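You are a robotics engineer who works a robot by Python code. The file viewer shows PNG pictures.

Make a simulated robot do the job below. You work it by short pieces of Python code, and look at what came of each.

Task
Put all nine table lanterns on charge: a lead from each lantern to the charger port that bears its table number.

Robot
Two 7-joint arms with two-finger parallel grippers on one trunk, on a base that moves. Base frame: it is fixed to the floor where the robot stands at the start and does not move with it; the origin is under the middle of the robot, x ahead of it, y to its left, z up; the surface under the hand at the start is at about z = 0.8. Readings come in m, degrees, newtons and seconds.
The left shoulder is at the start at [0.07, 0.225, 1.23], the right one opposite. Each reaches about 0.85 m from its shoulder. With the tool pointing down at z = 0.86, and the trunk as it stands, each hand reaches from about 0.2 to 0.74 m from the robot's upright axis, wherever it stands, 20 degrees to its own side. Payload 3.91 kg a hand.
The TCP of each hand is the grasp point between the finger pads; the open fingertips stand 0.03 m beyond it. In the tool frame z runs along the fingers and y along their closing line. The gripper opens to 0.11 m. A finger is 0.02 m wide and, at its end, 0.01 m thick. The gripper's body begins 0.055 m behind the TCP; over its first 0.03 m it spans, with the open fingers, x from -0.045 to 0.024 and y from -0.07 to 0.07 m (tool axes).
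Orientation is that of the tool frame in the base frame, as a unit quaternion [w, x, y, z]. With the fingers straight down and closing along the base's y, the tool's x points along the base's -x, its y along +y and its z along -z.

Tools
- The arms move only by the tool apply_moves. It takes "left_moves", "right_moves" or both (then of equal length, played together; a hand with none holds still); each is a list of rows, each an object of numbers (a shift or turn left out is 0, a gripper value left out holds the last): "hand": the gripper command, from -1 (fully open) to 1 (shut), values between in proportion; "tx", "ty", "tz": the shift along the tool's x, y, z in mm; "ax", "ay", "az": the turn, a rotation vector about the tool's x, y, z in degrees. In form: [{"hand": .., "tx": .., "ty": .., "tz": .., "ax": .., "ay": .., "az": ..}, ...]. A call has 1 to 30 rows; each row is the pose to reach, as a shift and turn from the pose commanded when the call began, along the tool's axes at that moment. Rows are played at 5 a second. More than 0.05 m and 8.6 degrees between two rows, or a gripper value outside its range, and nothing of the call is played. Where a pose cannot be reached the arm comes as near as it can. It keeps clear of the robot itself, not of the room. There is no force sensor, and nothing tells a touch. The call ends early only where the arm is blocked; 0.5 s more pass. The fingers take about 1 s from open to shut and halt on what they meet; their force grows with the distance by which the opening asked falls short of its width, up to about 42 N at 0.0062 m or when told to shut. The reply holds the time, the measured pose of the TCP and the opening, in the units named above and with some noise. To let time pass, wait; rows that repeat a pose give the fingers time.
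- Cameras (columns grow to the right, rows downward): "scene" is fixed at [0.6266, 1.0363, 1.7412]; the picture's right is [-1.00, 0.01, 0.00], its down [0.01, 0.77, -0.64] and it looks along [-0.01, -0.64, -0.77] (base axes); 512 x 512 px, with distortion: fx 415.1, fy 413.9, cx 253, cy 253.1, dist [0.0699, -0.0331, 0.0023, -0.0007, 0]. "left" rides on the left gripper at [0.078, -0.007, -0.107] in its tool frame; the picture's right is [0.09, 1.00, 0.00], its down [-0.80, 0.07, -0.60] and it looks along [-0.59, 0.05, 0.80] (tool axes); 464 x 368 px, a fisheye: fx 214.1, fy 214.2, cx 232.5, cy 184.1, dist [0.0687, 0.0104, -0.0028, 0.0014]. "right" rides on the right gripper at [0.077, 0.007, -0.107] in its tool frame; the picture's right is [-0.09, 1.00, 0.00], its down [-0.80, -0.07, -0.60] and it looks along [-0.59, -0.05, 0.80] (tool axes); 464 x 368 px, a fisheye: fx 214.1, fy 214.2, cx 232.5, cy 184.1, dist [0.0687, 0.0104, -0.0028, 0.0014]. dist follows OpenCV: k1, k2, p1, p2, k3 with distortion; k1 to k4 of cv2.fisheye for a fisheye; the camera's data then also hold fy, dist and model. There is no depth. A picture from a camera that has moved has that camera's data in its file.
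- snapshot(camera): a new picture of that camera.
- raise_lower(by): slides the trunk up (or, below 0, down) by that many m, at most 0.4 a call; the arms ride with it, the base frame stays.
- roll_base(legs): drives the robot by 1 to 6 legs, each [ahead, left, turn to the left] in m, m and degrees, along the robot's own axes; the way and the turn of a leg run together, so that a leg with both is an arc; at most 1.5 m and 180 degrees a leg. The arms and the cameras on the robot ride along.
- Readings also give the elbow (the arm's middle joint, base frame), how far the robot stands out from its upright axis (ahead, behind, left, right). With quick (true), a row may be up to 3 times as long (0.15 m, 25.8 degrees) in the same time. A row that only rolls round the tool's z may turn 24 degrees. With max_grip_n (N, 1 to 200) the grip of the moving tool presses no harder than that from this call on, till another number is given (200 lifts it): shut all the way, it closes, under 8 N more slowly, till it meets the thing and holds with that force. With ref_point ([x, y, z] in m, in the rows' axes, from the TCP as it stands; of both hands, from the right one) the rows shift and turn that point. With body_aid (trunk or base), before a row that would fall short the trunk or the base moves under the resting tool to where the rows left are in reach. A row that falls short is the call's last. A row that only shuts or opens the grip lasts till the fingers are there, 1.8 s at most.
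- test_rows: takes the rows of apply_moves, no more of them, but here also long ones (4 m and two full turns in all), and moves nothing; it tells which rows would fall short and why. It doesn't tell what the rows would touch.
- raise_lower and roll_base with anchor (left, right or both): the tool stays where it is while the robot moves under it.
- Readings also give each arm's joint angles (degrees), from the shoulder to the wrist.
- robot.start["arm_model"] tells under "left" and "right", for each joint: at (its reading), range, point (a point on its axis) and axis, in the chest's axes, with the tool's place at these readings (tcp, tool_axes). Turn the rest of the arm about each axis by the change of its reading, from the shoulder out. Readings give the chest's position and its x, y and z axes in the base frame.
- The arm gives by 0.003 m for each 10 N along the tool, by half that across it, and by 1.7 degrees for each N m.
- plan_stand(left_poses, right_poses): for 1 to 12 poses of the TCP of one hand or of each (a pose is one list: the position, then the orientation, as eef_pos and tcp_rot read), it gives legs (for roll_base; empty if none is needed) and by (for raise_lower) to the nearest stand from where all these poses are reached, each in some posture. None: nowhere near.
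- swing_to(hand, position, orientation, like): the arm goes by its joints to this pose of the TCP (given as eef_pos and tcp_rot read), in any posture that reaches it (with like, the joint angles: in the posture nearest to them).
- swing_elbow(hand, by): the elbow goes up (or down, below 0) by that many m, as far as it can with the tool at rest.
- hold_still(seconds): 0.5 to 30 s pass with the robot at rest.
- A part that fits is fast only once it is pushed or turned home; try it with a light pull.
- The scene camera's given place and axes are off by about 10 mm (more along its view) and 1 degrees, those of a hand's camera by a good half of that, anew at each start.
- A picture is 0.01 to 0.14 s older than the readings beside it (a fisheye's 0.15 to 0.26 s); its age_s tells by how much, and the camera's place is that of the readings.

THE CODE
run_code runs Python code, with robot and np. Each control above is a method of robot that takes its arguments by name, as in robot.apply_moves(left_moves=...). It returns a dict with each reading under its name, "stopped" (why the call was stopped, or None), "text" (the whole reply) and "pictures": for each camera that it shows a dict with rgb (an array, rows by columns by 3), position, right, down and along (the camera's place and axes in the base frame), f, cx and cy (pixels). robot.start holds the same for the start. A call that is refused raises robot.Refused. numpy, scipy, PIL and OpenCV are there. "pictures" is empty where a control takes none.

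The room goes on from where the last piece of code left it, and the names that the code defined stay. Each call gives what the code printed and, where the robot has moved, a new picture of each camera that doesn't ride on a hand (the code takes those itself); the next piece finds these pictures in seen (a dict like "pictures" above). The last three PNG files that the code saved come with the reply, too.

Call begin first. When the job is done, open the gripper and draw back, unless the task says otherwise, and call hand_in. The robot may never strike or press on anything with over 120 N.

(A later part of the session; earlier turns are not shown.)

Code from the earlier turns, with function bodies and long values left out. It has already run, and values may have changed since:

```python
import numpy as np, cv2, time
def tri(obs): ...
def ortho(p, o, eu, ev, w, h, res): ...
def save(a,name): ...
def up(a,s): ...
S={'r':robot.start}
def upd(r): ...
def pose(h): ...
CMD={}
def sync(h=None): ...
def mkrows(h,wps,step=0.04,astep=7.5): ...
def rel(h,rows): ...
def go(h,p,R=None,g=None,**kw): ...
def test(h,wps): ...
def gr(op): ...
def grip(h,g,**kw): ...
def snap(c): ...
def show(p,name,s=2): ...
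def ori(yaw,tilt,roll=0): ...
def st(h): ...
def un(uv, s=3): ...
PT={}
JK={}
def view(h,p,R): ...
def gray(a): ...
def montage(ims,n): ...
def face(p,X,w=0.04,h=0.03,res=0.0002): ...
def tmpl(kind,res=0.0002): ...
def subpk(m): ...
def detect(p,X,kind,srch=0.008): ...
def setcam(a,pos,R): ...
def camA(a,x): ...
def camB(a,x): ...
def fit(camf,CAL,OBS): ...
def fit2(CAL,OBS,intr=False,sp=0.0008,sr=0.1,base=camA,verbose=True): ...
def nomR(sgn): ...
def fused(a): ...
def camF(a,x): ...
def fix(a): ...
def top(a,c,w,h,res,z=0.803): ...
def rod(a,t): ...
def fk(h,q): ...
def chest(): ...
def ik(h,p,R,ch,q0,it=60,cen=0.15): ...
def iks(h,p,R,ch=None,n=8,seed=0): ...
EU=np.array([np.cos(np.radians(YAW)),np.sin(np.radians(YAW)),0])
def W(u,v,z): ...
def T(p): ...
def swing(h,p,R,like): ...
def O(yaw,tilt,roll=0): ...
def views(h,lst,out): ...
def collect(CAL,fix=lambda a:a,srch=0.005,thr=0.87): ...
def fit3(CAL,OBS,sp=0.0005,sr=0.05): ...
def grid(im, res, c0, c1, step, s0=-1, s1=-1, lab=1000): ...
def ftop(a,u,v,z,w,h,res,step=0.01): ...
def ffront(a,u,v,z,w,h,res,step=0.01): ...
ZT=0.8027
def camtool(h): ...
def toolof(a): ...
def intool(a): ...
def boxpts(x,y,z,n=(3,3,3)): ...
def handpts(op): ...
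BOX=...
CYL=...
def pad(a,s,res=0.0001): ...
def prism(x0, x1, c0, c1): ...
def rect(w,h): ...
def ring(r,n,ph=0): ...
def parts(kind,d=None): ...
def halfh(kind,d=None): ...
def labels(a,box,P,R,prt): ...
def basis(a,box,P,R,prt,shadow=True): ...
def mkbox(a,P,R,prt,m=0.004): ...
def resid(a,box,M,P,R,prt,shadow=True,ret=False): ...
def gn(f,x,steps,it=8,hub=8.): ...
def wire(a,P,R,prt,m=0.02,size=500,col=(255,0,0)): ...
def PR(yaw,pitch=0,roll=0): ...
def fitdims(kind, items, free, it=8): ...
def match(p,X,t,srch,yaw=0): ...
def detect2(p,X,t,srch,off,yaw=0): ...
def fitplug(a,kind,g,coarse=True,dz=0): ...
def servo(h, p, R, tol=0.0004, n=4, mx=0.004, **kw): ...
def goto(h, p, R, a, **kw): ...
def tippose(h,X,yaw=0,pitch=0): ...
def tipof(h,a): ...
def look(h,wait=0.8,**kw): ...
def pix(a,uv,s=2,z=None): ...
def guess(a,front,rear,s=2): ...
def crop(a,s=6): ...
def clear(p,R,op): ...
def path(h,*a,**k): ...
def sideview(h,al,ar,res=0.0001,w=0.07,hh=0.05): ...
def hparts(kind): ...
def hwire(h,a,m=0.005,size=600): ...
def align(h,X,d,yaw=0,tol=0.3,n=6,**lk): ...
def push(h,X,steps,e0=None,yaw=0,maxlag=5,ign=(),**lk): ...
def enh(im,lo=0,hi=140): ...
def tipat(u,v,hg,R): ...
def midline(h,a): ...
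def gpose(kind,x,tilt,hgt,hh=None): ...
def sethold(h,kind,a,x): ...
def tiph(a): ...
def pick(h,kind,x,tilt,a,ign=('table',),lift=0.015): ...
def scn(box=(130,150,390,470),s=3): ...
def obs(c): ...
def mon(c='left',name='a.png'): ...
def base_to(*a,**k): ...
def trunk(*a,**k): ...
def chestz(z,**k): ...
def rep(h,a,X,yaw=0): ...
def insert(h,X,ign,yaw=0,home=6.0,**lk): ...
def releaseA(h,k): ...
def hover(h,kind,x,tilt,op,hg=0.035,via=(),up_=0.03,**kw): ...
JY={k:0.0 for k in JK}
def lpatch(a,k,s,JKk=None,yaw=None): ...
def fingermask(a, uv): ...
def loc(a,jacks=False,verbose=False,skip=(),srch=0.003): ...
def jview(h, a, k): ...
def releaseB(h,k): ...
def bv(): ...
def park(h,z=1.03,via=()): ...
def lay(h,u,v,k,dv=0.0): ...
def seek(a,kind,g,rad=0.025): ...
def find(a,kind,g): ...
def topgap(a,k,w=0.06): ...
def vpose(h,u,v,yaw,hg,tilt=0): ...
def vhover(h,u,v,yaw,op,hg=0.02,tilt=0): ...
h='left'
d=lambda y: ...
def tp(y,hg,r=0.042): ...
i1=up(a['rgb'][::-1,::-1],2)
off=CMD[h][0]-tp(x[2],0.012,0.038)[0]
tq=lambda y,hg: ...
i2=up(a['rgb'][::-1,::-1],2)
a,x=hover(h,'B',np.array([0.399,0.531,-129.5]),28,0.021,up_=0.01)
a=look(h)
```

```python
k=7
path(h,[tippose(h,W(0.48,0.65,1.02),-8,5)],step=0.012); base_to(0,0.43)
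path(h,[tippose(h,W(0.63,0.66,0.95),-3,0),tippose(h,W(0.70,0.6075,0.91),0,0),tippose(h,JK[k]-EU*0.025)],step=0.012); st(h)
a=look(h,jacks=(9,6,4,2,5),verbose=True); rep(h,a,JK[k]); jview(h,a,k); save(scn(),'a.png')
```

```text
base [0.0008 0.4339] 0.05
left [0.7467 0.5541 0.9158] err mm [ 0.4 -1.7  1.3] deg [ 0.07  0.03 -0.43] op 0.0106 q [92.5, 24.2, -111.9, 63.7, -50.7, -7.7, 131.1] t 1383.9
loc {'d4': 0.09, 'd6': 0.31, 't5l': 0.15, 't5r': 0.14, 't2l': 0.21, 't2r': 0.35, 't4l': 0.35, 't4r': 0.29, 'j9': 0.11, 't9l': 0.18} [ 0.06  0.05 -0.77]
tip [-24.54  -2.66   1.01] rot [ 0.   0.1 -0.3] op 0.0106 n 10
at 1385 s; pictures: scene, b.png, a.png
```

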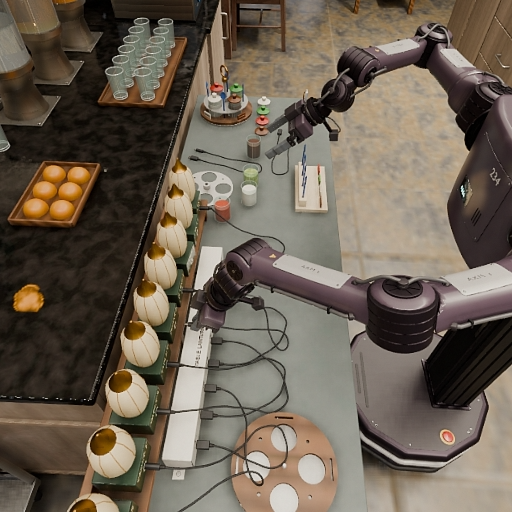

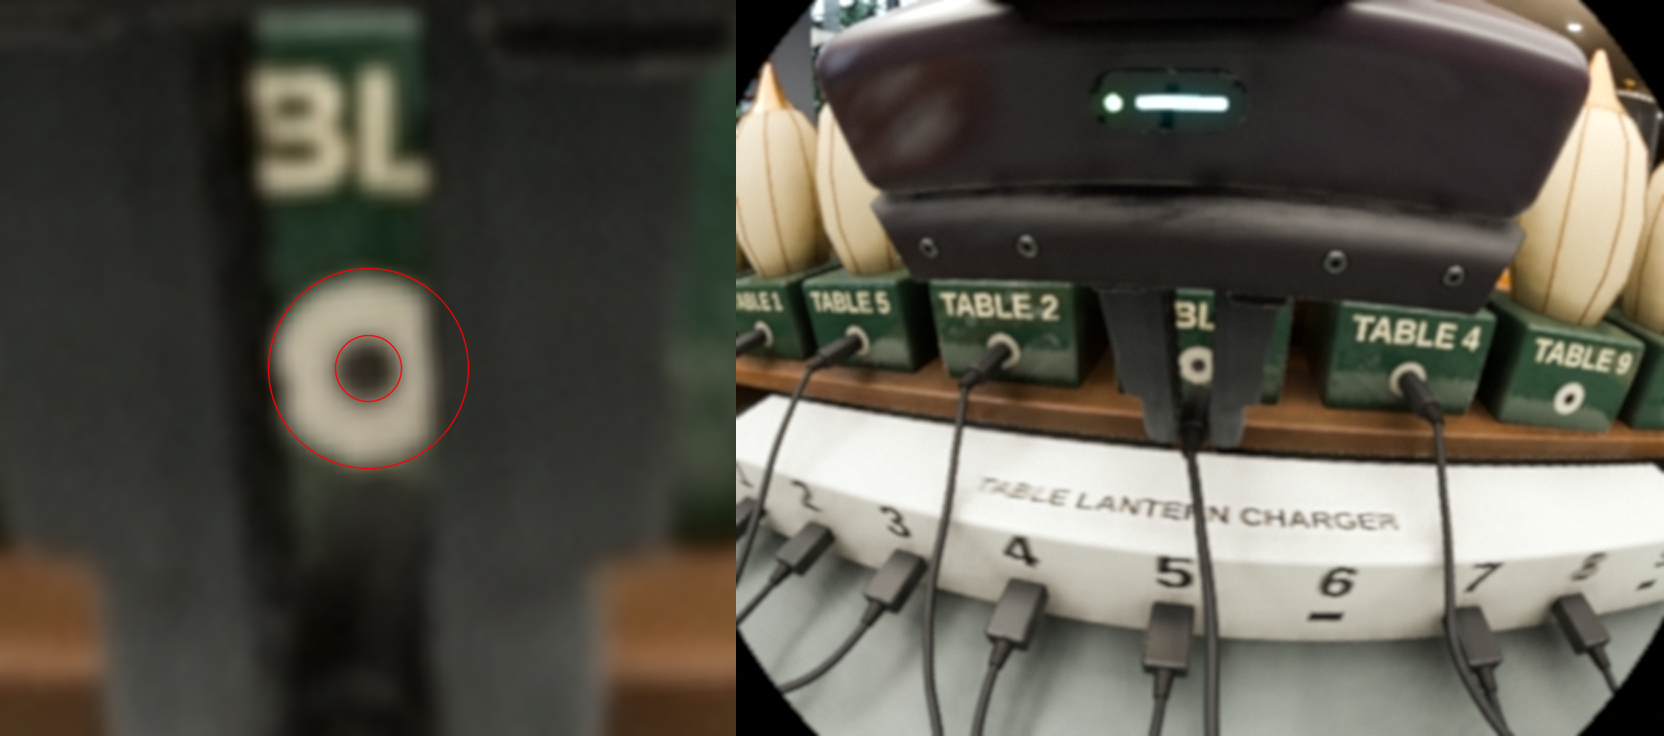

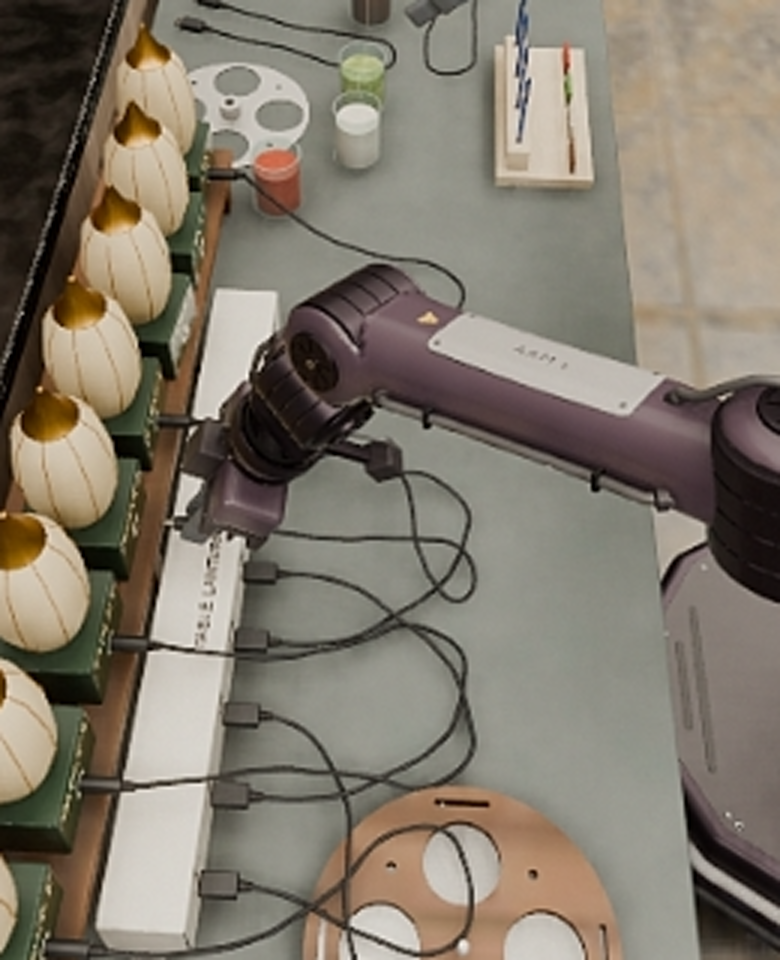

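```python
ok=insert(h,JK[k],('base%d'%k,'globe%d'%k),yaw=JY[k],home=5,jacks=(9,4,2,5))
if ok: releaseB(h,k)
save(scn(),'a.png')
```

```text
tip [-24.63  -2.63   1.  ] rot [ 0.   0.1 -0.3] op 0.0106 n 10
tip [-4.    0.3  -0.39] rot [-0.1  0.1 -0.4] op 0.0106 n 8
tip [-1.63  0.36 -0.36] rot [-0.   0.1 -0.5] op 0.0106 n 8    lag 0.64
tip [-0.18  0.36 -0.33] rot [ 0.   0.2 -0.5] op 0.0106 n 7    lag 1.68
tip [ 0.94  0.35 -0.31] rot [ 0.   0.4 -0.4] op 0.0106 n 7    lag 3.07
tip [ 4.05  0.34 -0.37] rot [ 0.   0.2 -0.4] op 0.0106 n 6    lag 2.46
tip [ 5.56  0.32 -0.35] rot [ 0.   0.3 -0.4] op 0.0106 n 6    lag 2.54
tip [ 5.63  0.35 -0.35] rot [ 0.1  0.5 -0.4] op 0.0106 n 6    lag 4.08
tip [ 5.66  0.34 -0.35] rot [ 0.1  0.6 -0.4] op 0.0106 n 6    lag 5.65
tip [ 6.06  0.38 -0.42] rot [ 0.1  0.9 -0.4] op 0.0106 n 6    lag 6.85
tip [ 6.    0.36 -0.4 ] rot [-0.1  0.1 -0.5] op 0.0106 n 6    lag 0.36
tip [ 5.91  0.36 -0.39] rot [-0.  -0.1 -0.4] op 0.0106 n 6    lag -1.15
tip [ 5.92  0.41 -0.41] rot [-0.1  0.1 -0.5] op 0.0106 n 6    lag 0.64
home depth 6.06 gave on pull 0.15 now [ 5.92  0.41 -0.41]
loc {'t5l': 0.13, 't5r': 0.07, 't2l': 0.22, 't7l': 0.16, 't7r': 0.19, 't4r': 0.3, 'j9': 0.16, 't9l': 0.3, 't9r': 0.42} [-0.08  0.43 -0.21]
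at 1406 s; pictures: scene, c.png, a.png
```

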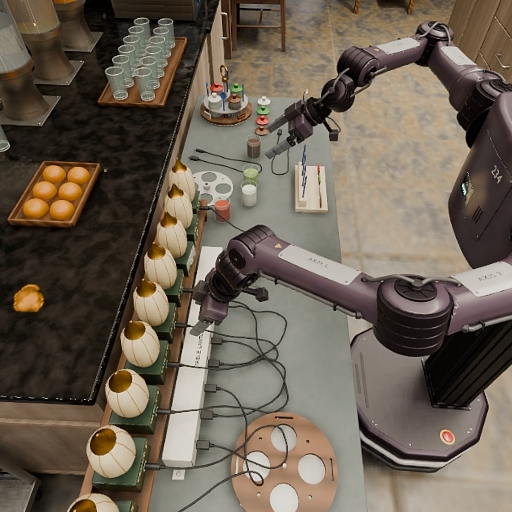

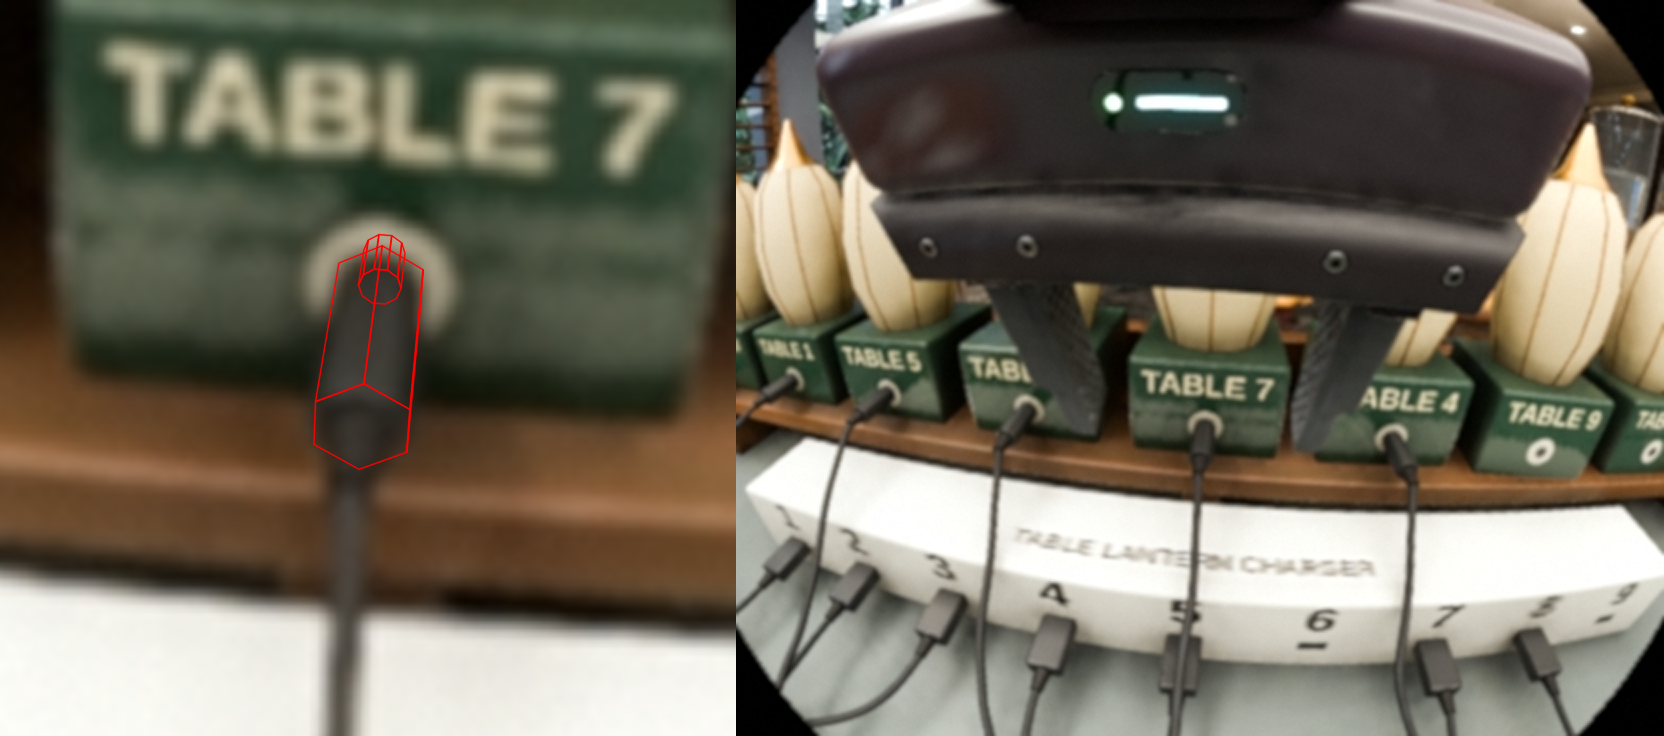

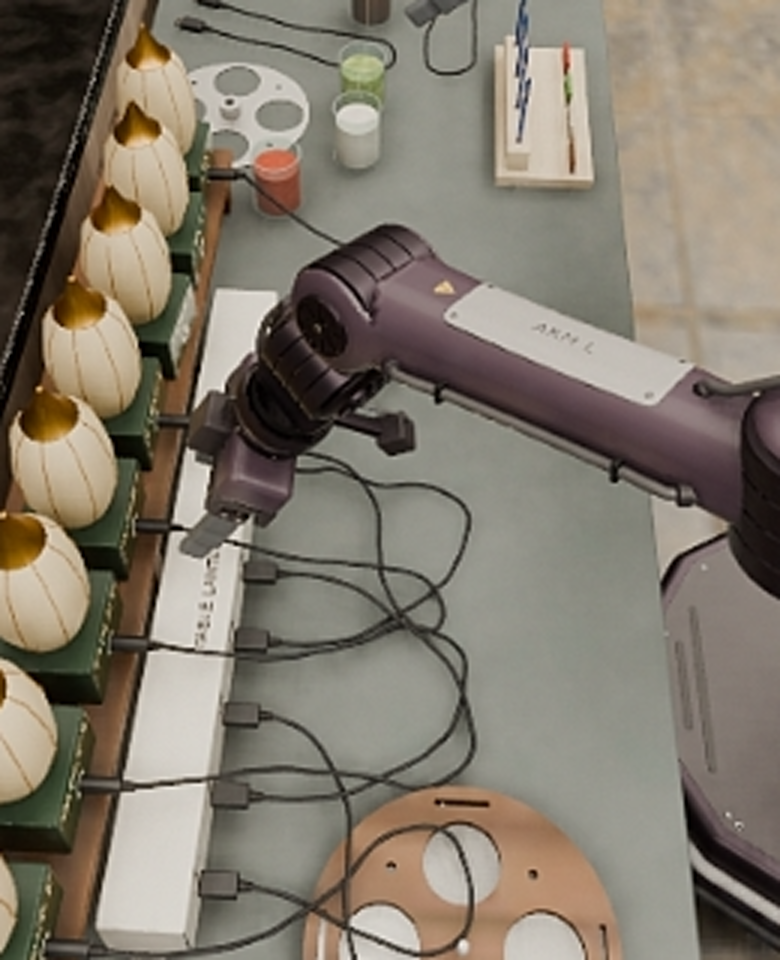

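```python
print(BOX); print(CYL)
park('left',1.13,via=[(W(0.62,0.62,1.02),O(0,30))]); park('right',1.18)
base_to(0,-0.38); h='left'
A=[]
for p,o in (((0.56,-0.20,1.06),(0,10)),((0.72,-0.16,1.06),(0,12))):
    path(h,[(W(*p),O(*o))]); A.append(look(h)); st(h)
save(np.hstack([up(a['rgb'][::-1,::-1],2) for a in A]),'b.png')
save(np.vstack([ftop(A[1],0.75,-0.2,ZT+0.003,0.6,0.3,0.0005,0.02),ftop(A[0],0.52,-0.2,ZT+0.003,0.6,0.22,0.0005,0.02)]),'c.png')
```

```text
{'table': ((0.336, 0.8), (-0.6, 1.15), (0, 0.8027)), 'charger': ((0.686, 0.746), (0.3276, 0.8876), (0, 0.855)), 'shelf': ((0.748, 0.87), (0.14, 1.075), (0, 0.873)), 'stand': ((0.355, 0.478), (-0.11, 0.12), (0, 0.84)), 'spoons': ((0.425, 0.455), (-0.11, 0.11), (0, 0.94)), 'counter': ((0.88, 2), (-2, 0.8), (0, 0.93))}
{'red': (0.707, 0.155, 0.028, 0.88), 'white': (0.626, 0.078, 0.028, 0.88), 'green': (0.626, -0.006, 0.028, 0.88), 'brown': (0.627, -0.177, 0.028, 0.88), 'disc': (0.5, 0.87, 0.11, 0.822), 'caddy': (0.7, -0.46, 0.11, 1.0), 'pin': (0.4, -0.45, 0.03, 0.93)}
base [ 0.0042 -0.3784] 0.45
left [ 0.5471 -0.2393  1.0587] err mm [ 2.6 -0.2 -1.3] deg [-0.11 -0.22  0.01] op 0.0695 q [117.2, 33.6, -113.2, 91.4, -75.9, 13.7, 146.4] t 1418.2
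left [ 0.7094 -0.2111  1.0582] err mm [ 2.5 -0.6 -1.8] deg [0.08 0.17 0.02] op 0.0695 q [106.2, 5.0, -132.9, 28.8, -70.3, 38.8, 118.7] t 1421.5
at 1422 s; pictures: scene, b.png, c.png
```

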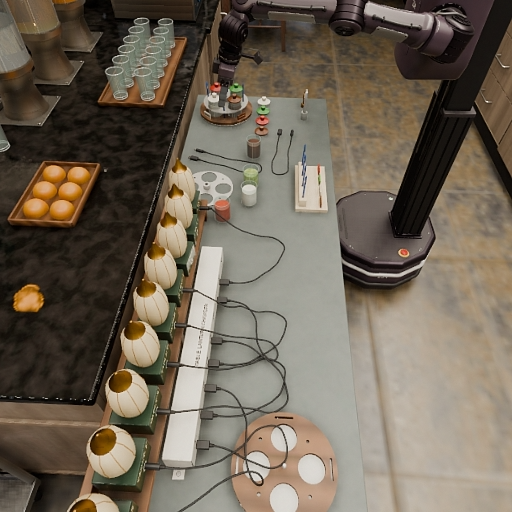

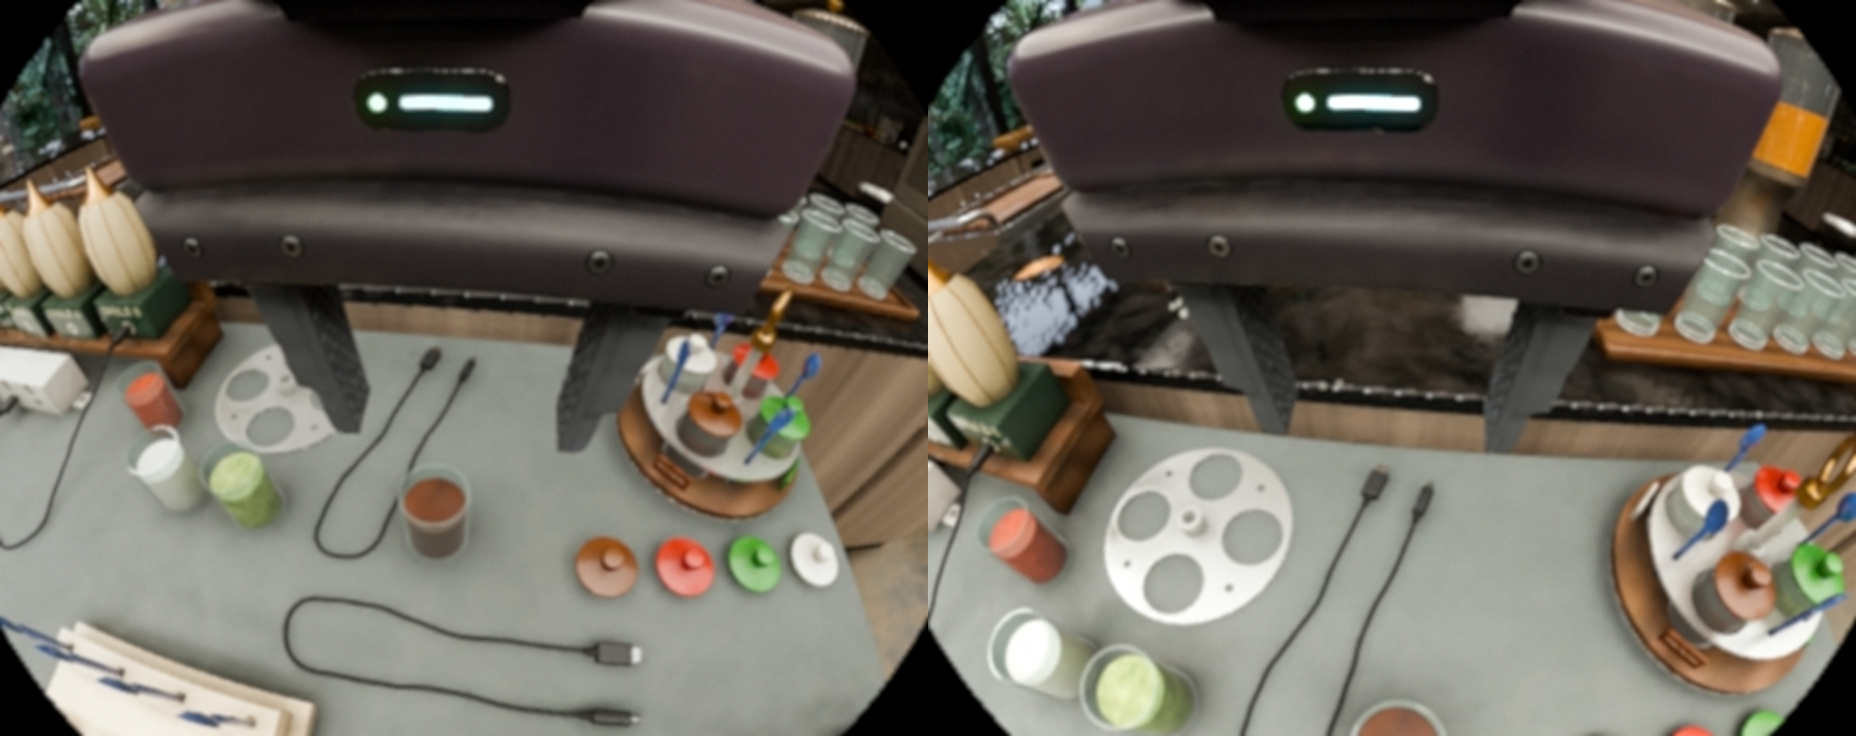

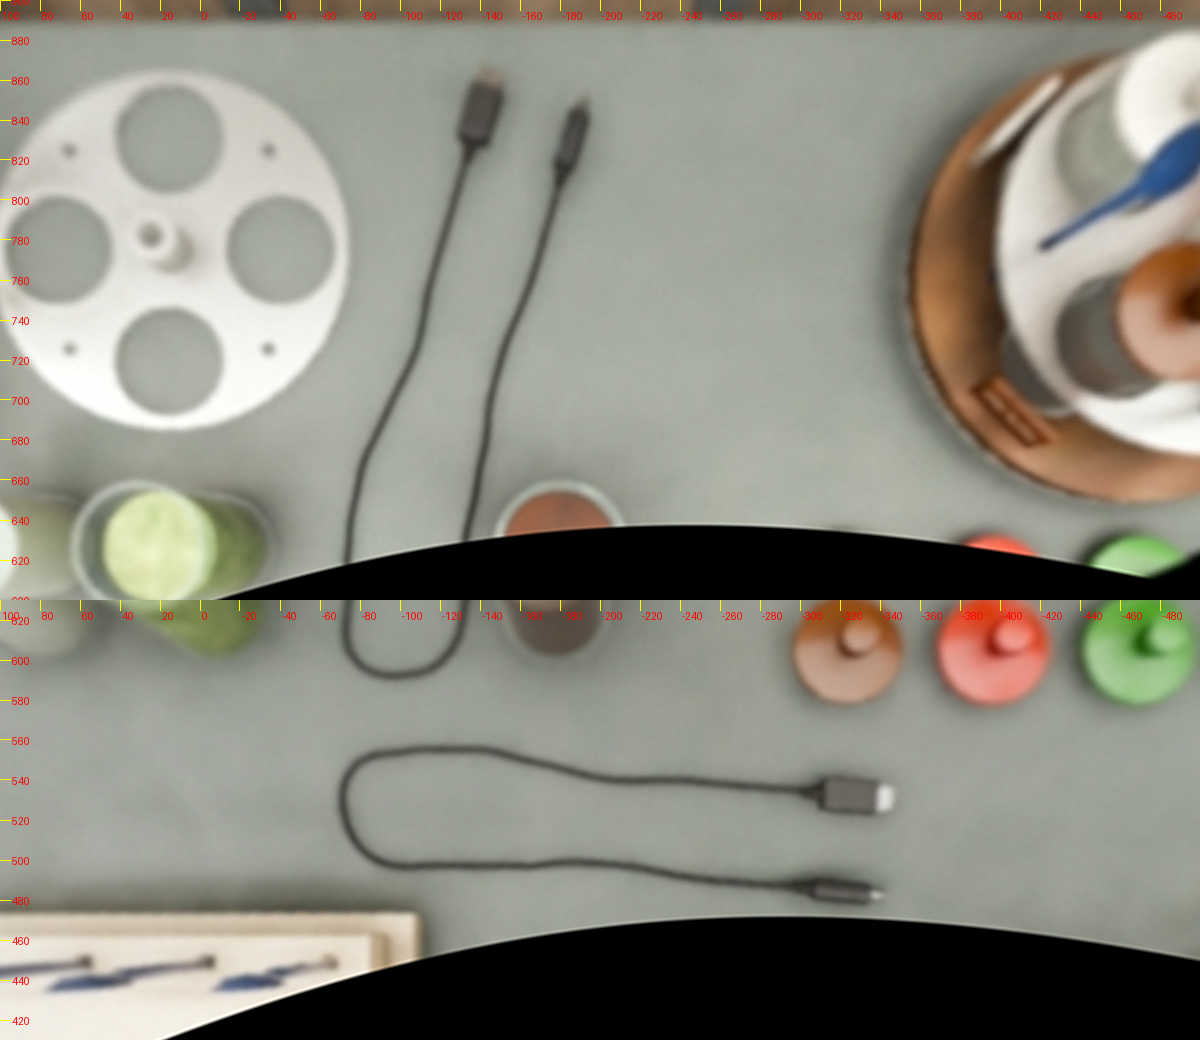

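```python
print({k:v for k,v in S['r'].items() if 'stand' in k or 'out' in k})
CYL['caddy']=(0.765,-0.465,0.12,1.03)
for i,v in enumerate((-0.32,-0.39,-0.46,-0.53)): CYL['lid%d'%i]=(0.605,v,0.028,0.83)
path(h,[(W(0.54,-0.20,1.10),O(-30,22))]); base_to(0,-0.48)
a,x=hover(h,'A',np.array([0.532,-0.338,-92.]),22,0.03,via=[(W(0.535,-0.31,1.02),O(-85,22))])
```

```text
{'stands out': [0.752, 0.265, 0.312, 0.579]}
base [ 0.0028 -0.4767] 0.15
left [ 0.5125 -0.3522  0.8675] err mm [ 3.4 -2.4  0.6] deg [ 0.28 -0.06 -0.13] op 0.0305 q [96.4, 38.9, -123.1, 85.2, -44.7, 22.0, 48.7] t 1430.3
seek [  0.5305  -0.3345 -92.    ] 0.67 fit [  0.5301  -0.3364 -97.2362] 10.1
seek [  0.5304  -0.3374 -94.2362] 0.68 fit [  0.5304  -0.3391 -97.9685] 9.5
at 1433 s; pictures: scene, b.png
```

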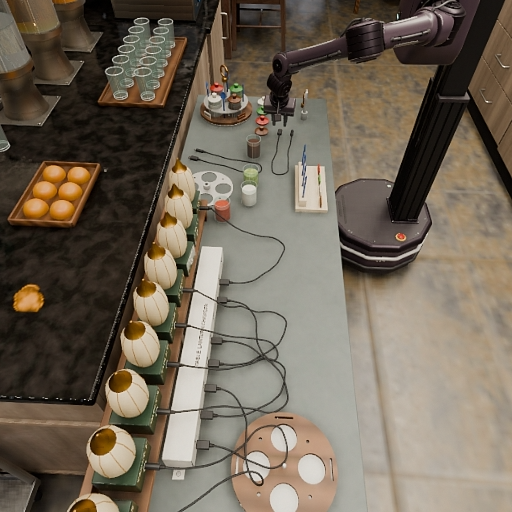

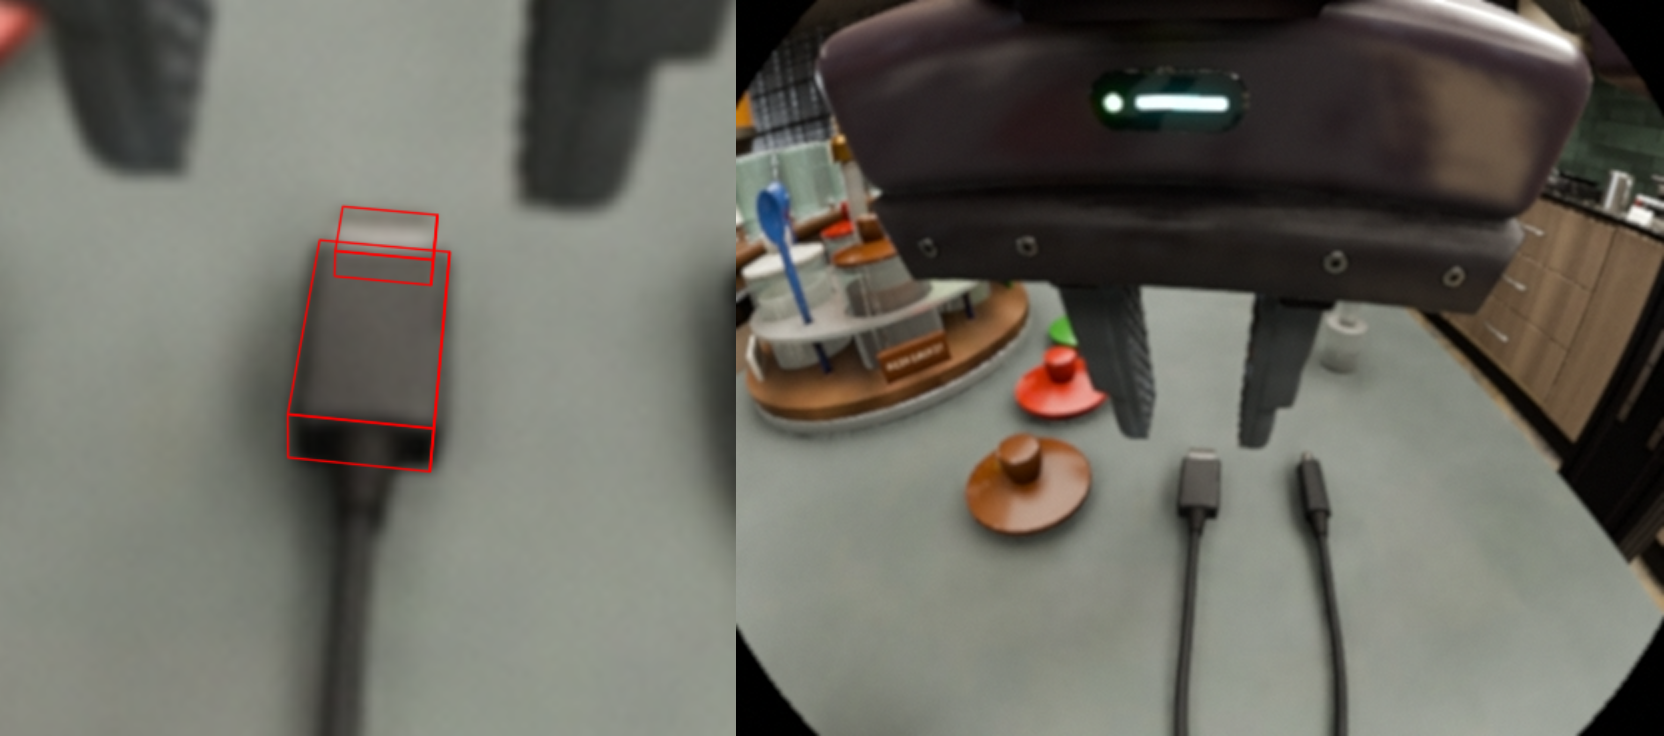

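```python
x[2]=-95.5; go(h,*gpose('A',x,22,0.035,h)); a=look(h); x=find(a,'A',x)
pick(h,'A',x,22,a); st(h)
```

```text
seek [  0.5305  -0.3346 -95.5   ] 0.66 fit [  0.5309  -0.3367 -97.1065] 9.5
x [  0.5309  -0.3367 -97.1065] x1 [  0.5302  -0.3377 -97.3447] 7.43712524617288
tip height 0.11 n 0
x0 [  0.5315  -0.3381 -95.7291] 8.594430147088122
op 0.0155
held [-14.0208   0.35    33.634 ] tilt 22.18131651742767
op 0.0155
left [ 0.5087 -0.348   0.8463] err mm [ 1.7 -1.4  1.7] deg [ 0.06  0.06 -0.13] op 0.0155 q [93.7, 37.1, -123.9, 81.5, -44.1, 24.2, 42.1] t 1440.6
at 1441 s; pictures: scene, b.png, a.png
```

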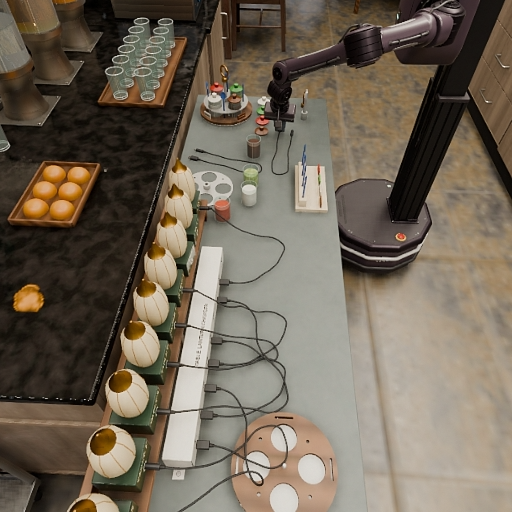

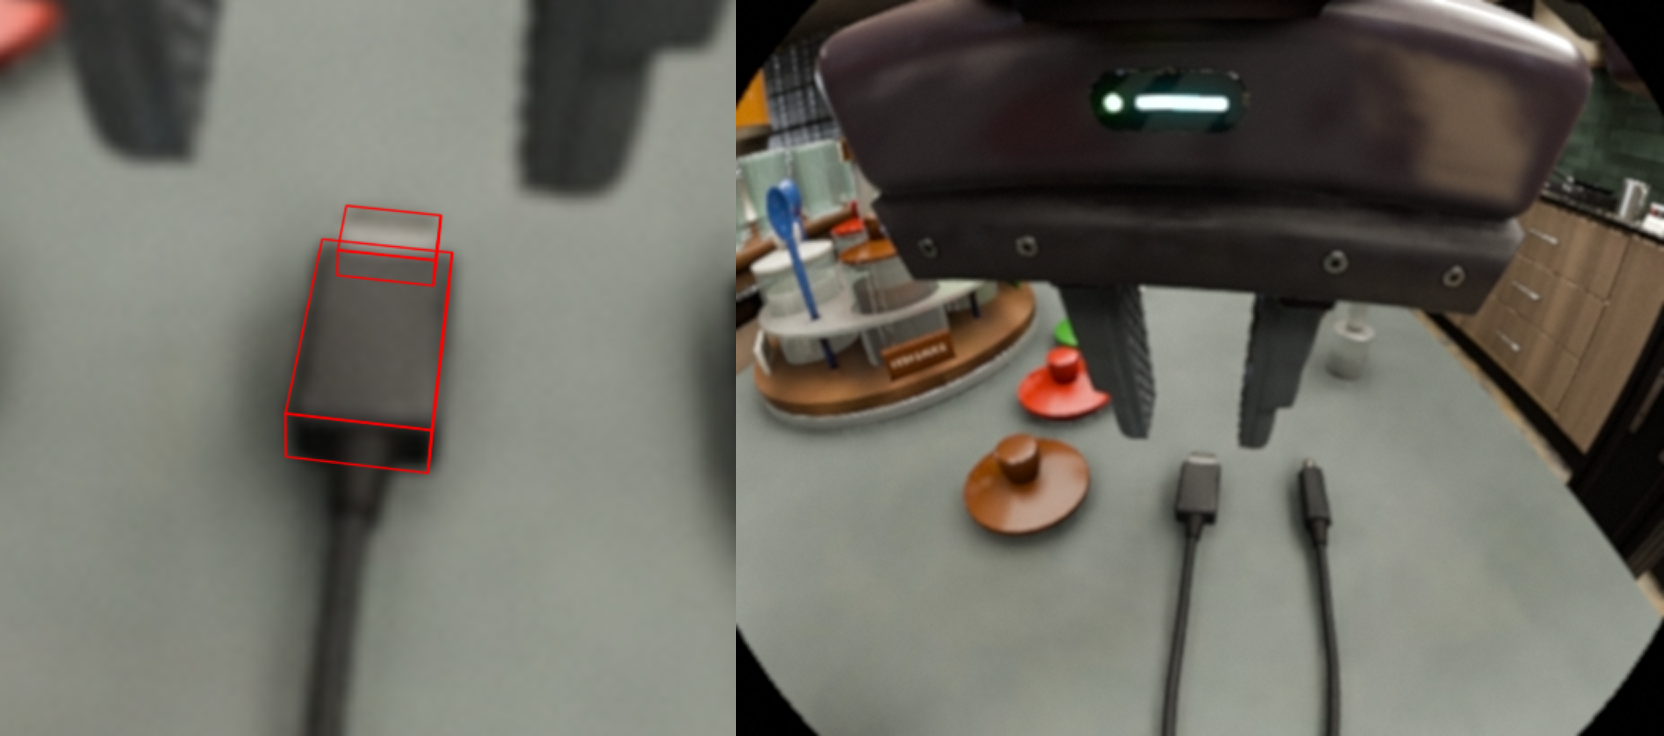

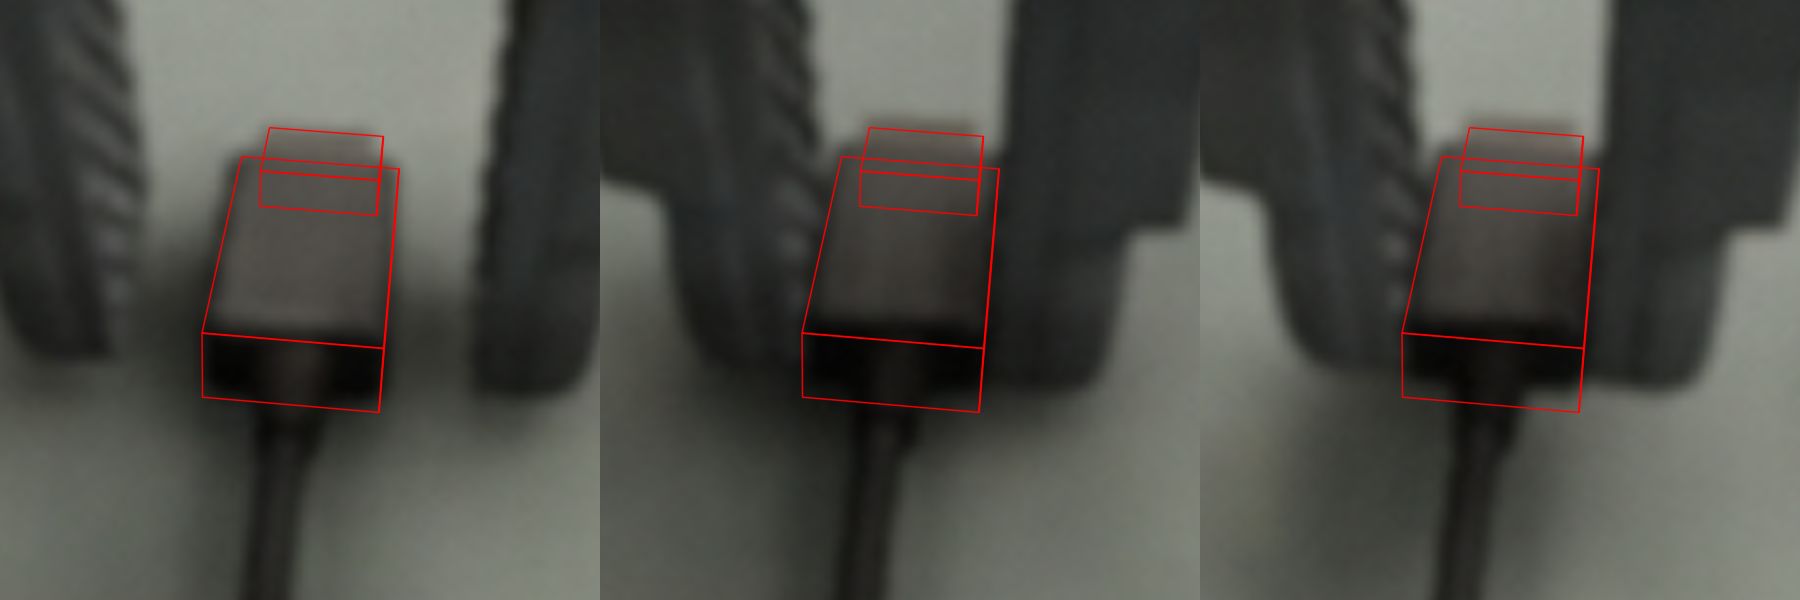

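```python
path(h,[tippose(h,W(0.525,-0.32,0.92),-90,15),tippose(h,W(0.52,-0.28,1.05),-70,35),tippose(h,W(0.535,-0.25,1.17),-50,45)],step=0.008); st(h)
fr=lambda:scn((170,60,370,260),4)
upd(robot.hold_still(seconds=0.5)); s1=fr(); trunk(0.1); upd(robot.hold_still(seconds=0.5)); s2=fr(); save(np.hstack([s1,s2]),'a.png')
```

```text
left [ 0.4935 -0.2546  1.1666] err mm [ 2.5 -1.3  2.1] deg [-0.05 -0.1   0.1 ] op 0.0157 q [106.1, 94.1, -97.1, 119.7, -31.6, 23.8, 83.2] t 1451.1
chest z 1.333 [-0.827, 0.113]
at 1455 s; pictures: scene, a.png
```

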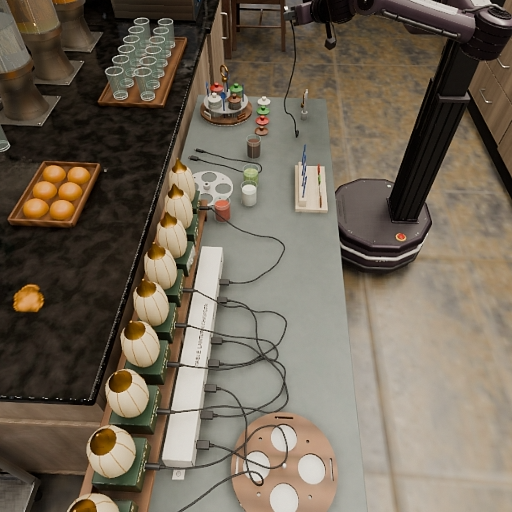

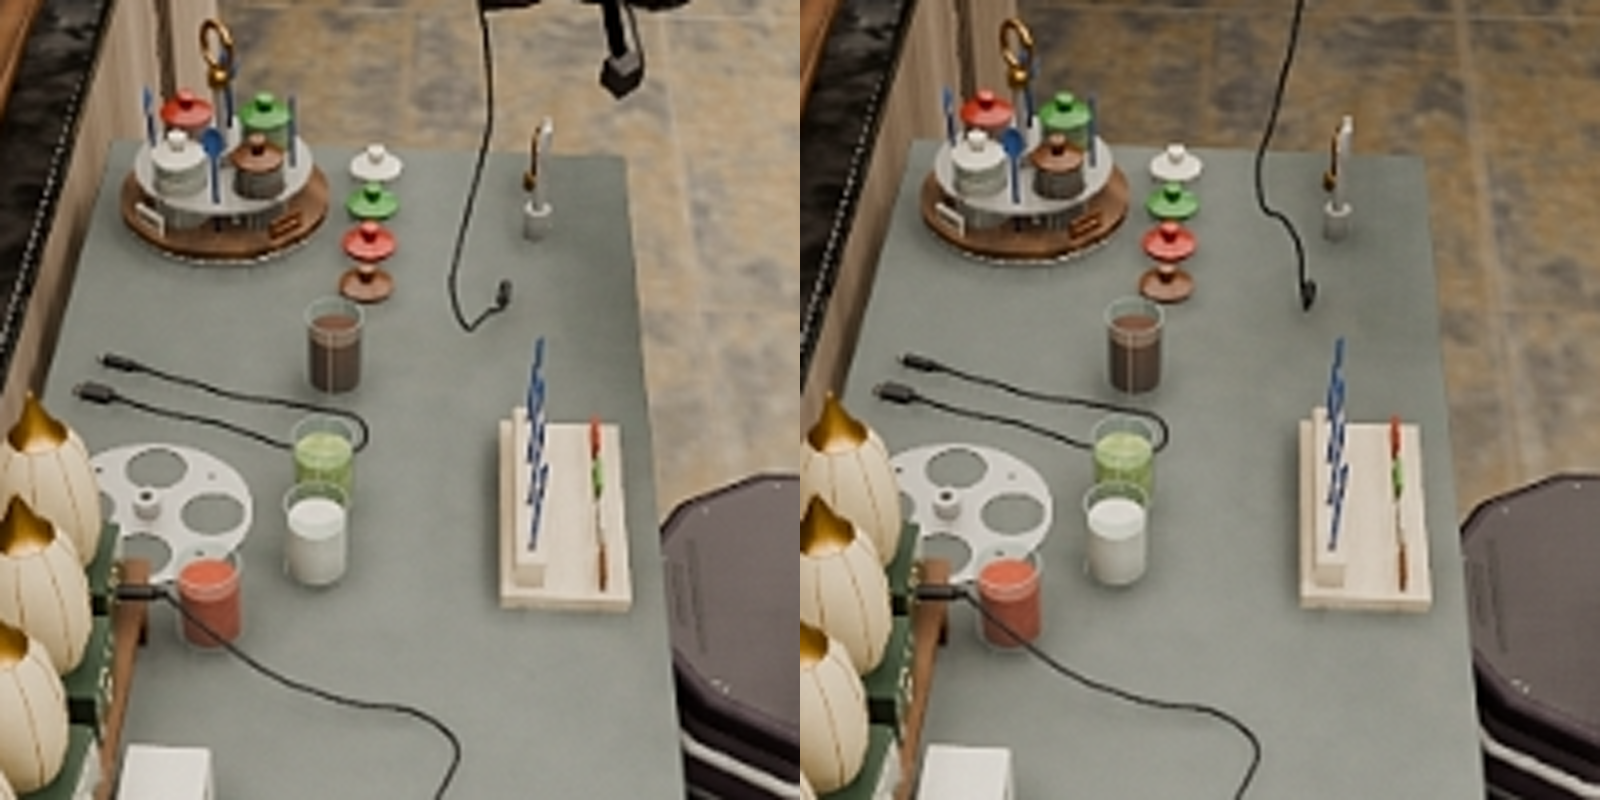

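```python
trunk(0.1); path(h,[tippose(h,W(0.585,-0.25,1.53),-30,50)],step=0.01); upd(robot.hold_still(seconds=2)); st(h); s1=fr()
base_to(-0.02,0.10); upd(robot.hold_still(seconds=2)); st(h); save(np.hstack([s1,scn((170,120,370,320),4)]),'a.png')
```

```text
chest z 1.4282 [-0.927, 0.013]
left [ 0.5309 -0.2675  1.5202] err mm [-0.4  0.3 -0.6] deg [-0.25  0.22 -0.28] op 0.0157 q [111.2, 82.4, -76.8, 117.9, -47.0, 4.7, 107.4] t 1463.7
base [-0.0246  0.0959] 0.45
left [0.5471 0.3065 1.5204] err mm [ 0.  -0.1  0.1] deg [0. 0. 0.] op 0.0157 q [111.2, 82.4, -76.8, 117.9, -47.0, 4.7, 107.4] t 1470.5
at 1471 s; pictures: scene, a.png
```

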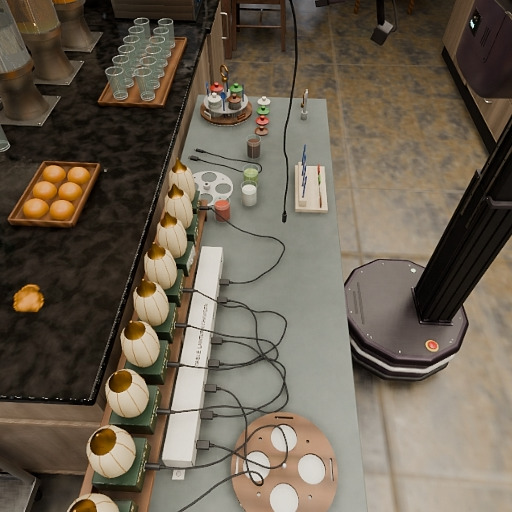

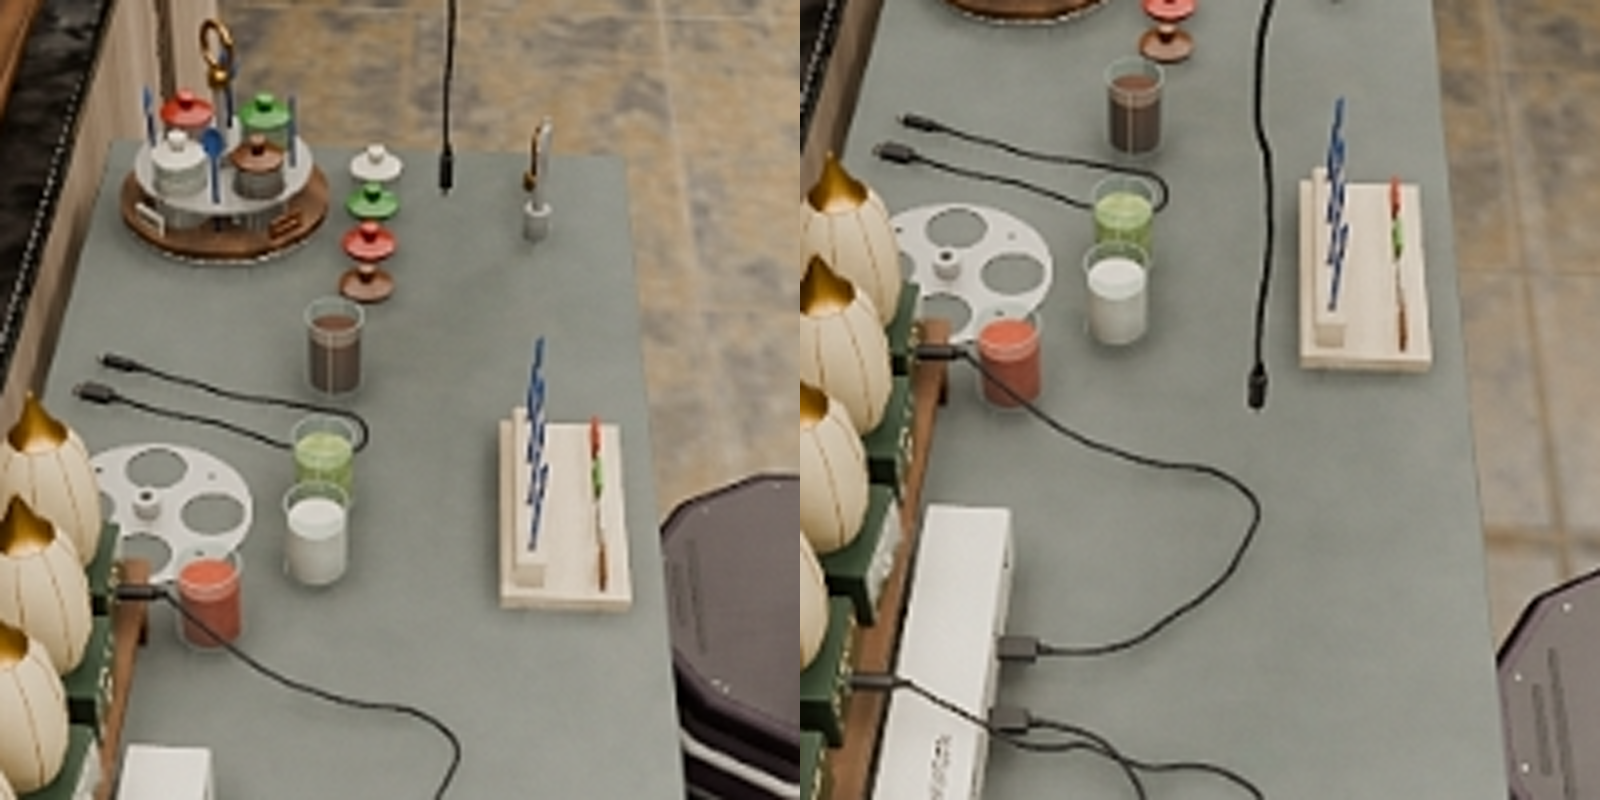

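```python
mid=lambda:scn((170,150,370,350),4)
path(h,[tippose(h,W(0.63,0.16,1.46),-30,50),tippose(h,W(0.63,0.155,1.40),-30,50)],step=0.008); upd(robot.hold_still(seconds=2.5))
path(h,[tippose(h,W(0.63,0.155,1.362),-30,50),tippose(h,W(0.585,0.185,1.33),-30,48),tippose(h,W(0.56,0.215,1.26),-25,40)],step=0.012); s1=mid()
path(h,[tippose(h,W(0.535,0.27,1.17),-15,28)],step=0.012)
chestz(1.33); st(h); save(np.hstack([s1,mid()]),'a.png')
```

```text
chest z 1.3329 [-0.826, 0.114]
left [0.5132 0.246  1.0737] err mm [0. 0. 0.] deg [0. 0. 0.] op 0.0157 q [83.3, 70.7, -102.0, 126.8, -27.4, -38.2, 107.0] t 1491.8
at 1492 s; pictures: scene, a.png
```

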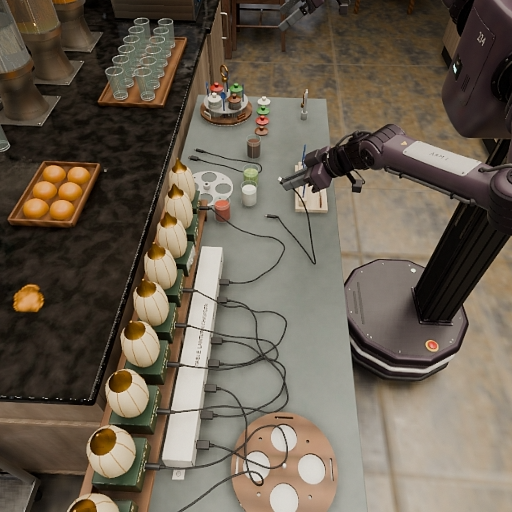

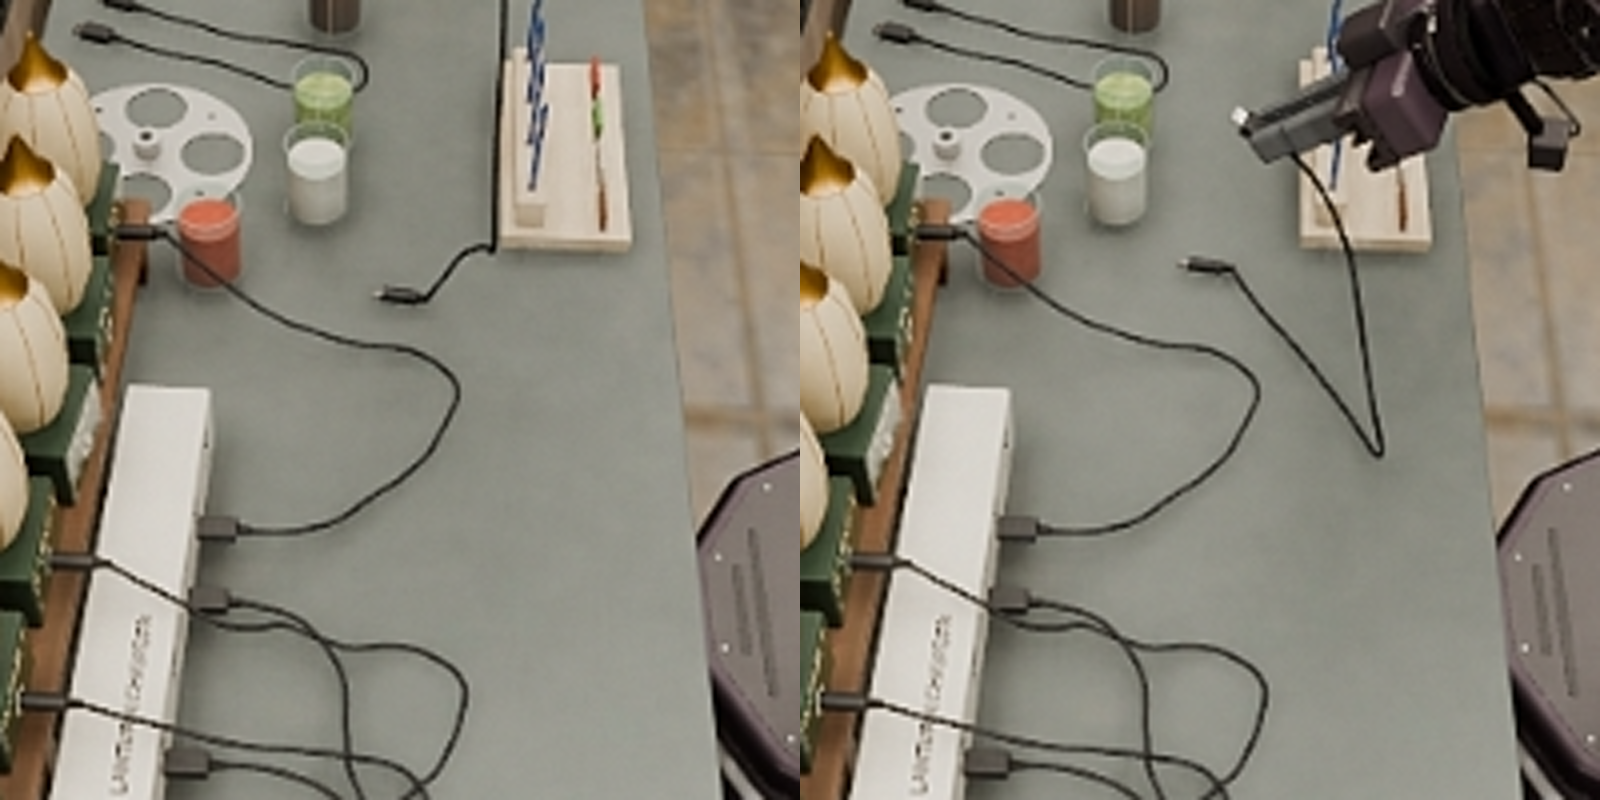

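```python
k=9; v=T(PT[k])[1]
path(h,[tippose(h,W(0.53,0.35,1.06),-5,15)],step=0.012); base_to(0,0.16); chestz(1.23)
path(h,[tippose(h,W(0.62,0.375,0.90),0,5),tippose(h,W(0.668,v,0.87)),tippose(h,PT[k]-EU*0.016)],step=0.012)
a=look(h,verbose=True); rep(h,a,PT[k]); st(h)
save(np.hstack([hwire(h,a,0.01,736),up(a['rgb'][::-1,::-1],2)]),'b.png'); save(mid(),'a.png')
```

```text
base [0.0008 0.1622] -0.35
chest z 1.2317 [-0.726, 0.214]
loc {'d7': 0.07, 'd8': 0.09} [ 0.14 -0.17  0.44]
tip [-14.62   0.93   0.76] rot [ 0.2 -0.  -0.1] op 0.0157 n 2
left [0.6618 0.3232 0.8488] err mm [1.2 1.8 0.2] deg [ 0.1   0.03 -0.02] op 0.0157 q [78.8, 36.4, -97.7, 73.8, -55.3, -18.0, 124.0] t 1507.7
at 1508 s; pictures: scene, b.png, a.png
```

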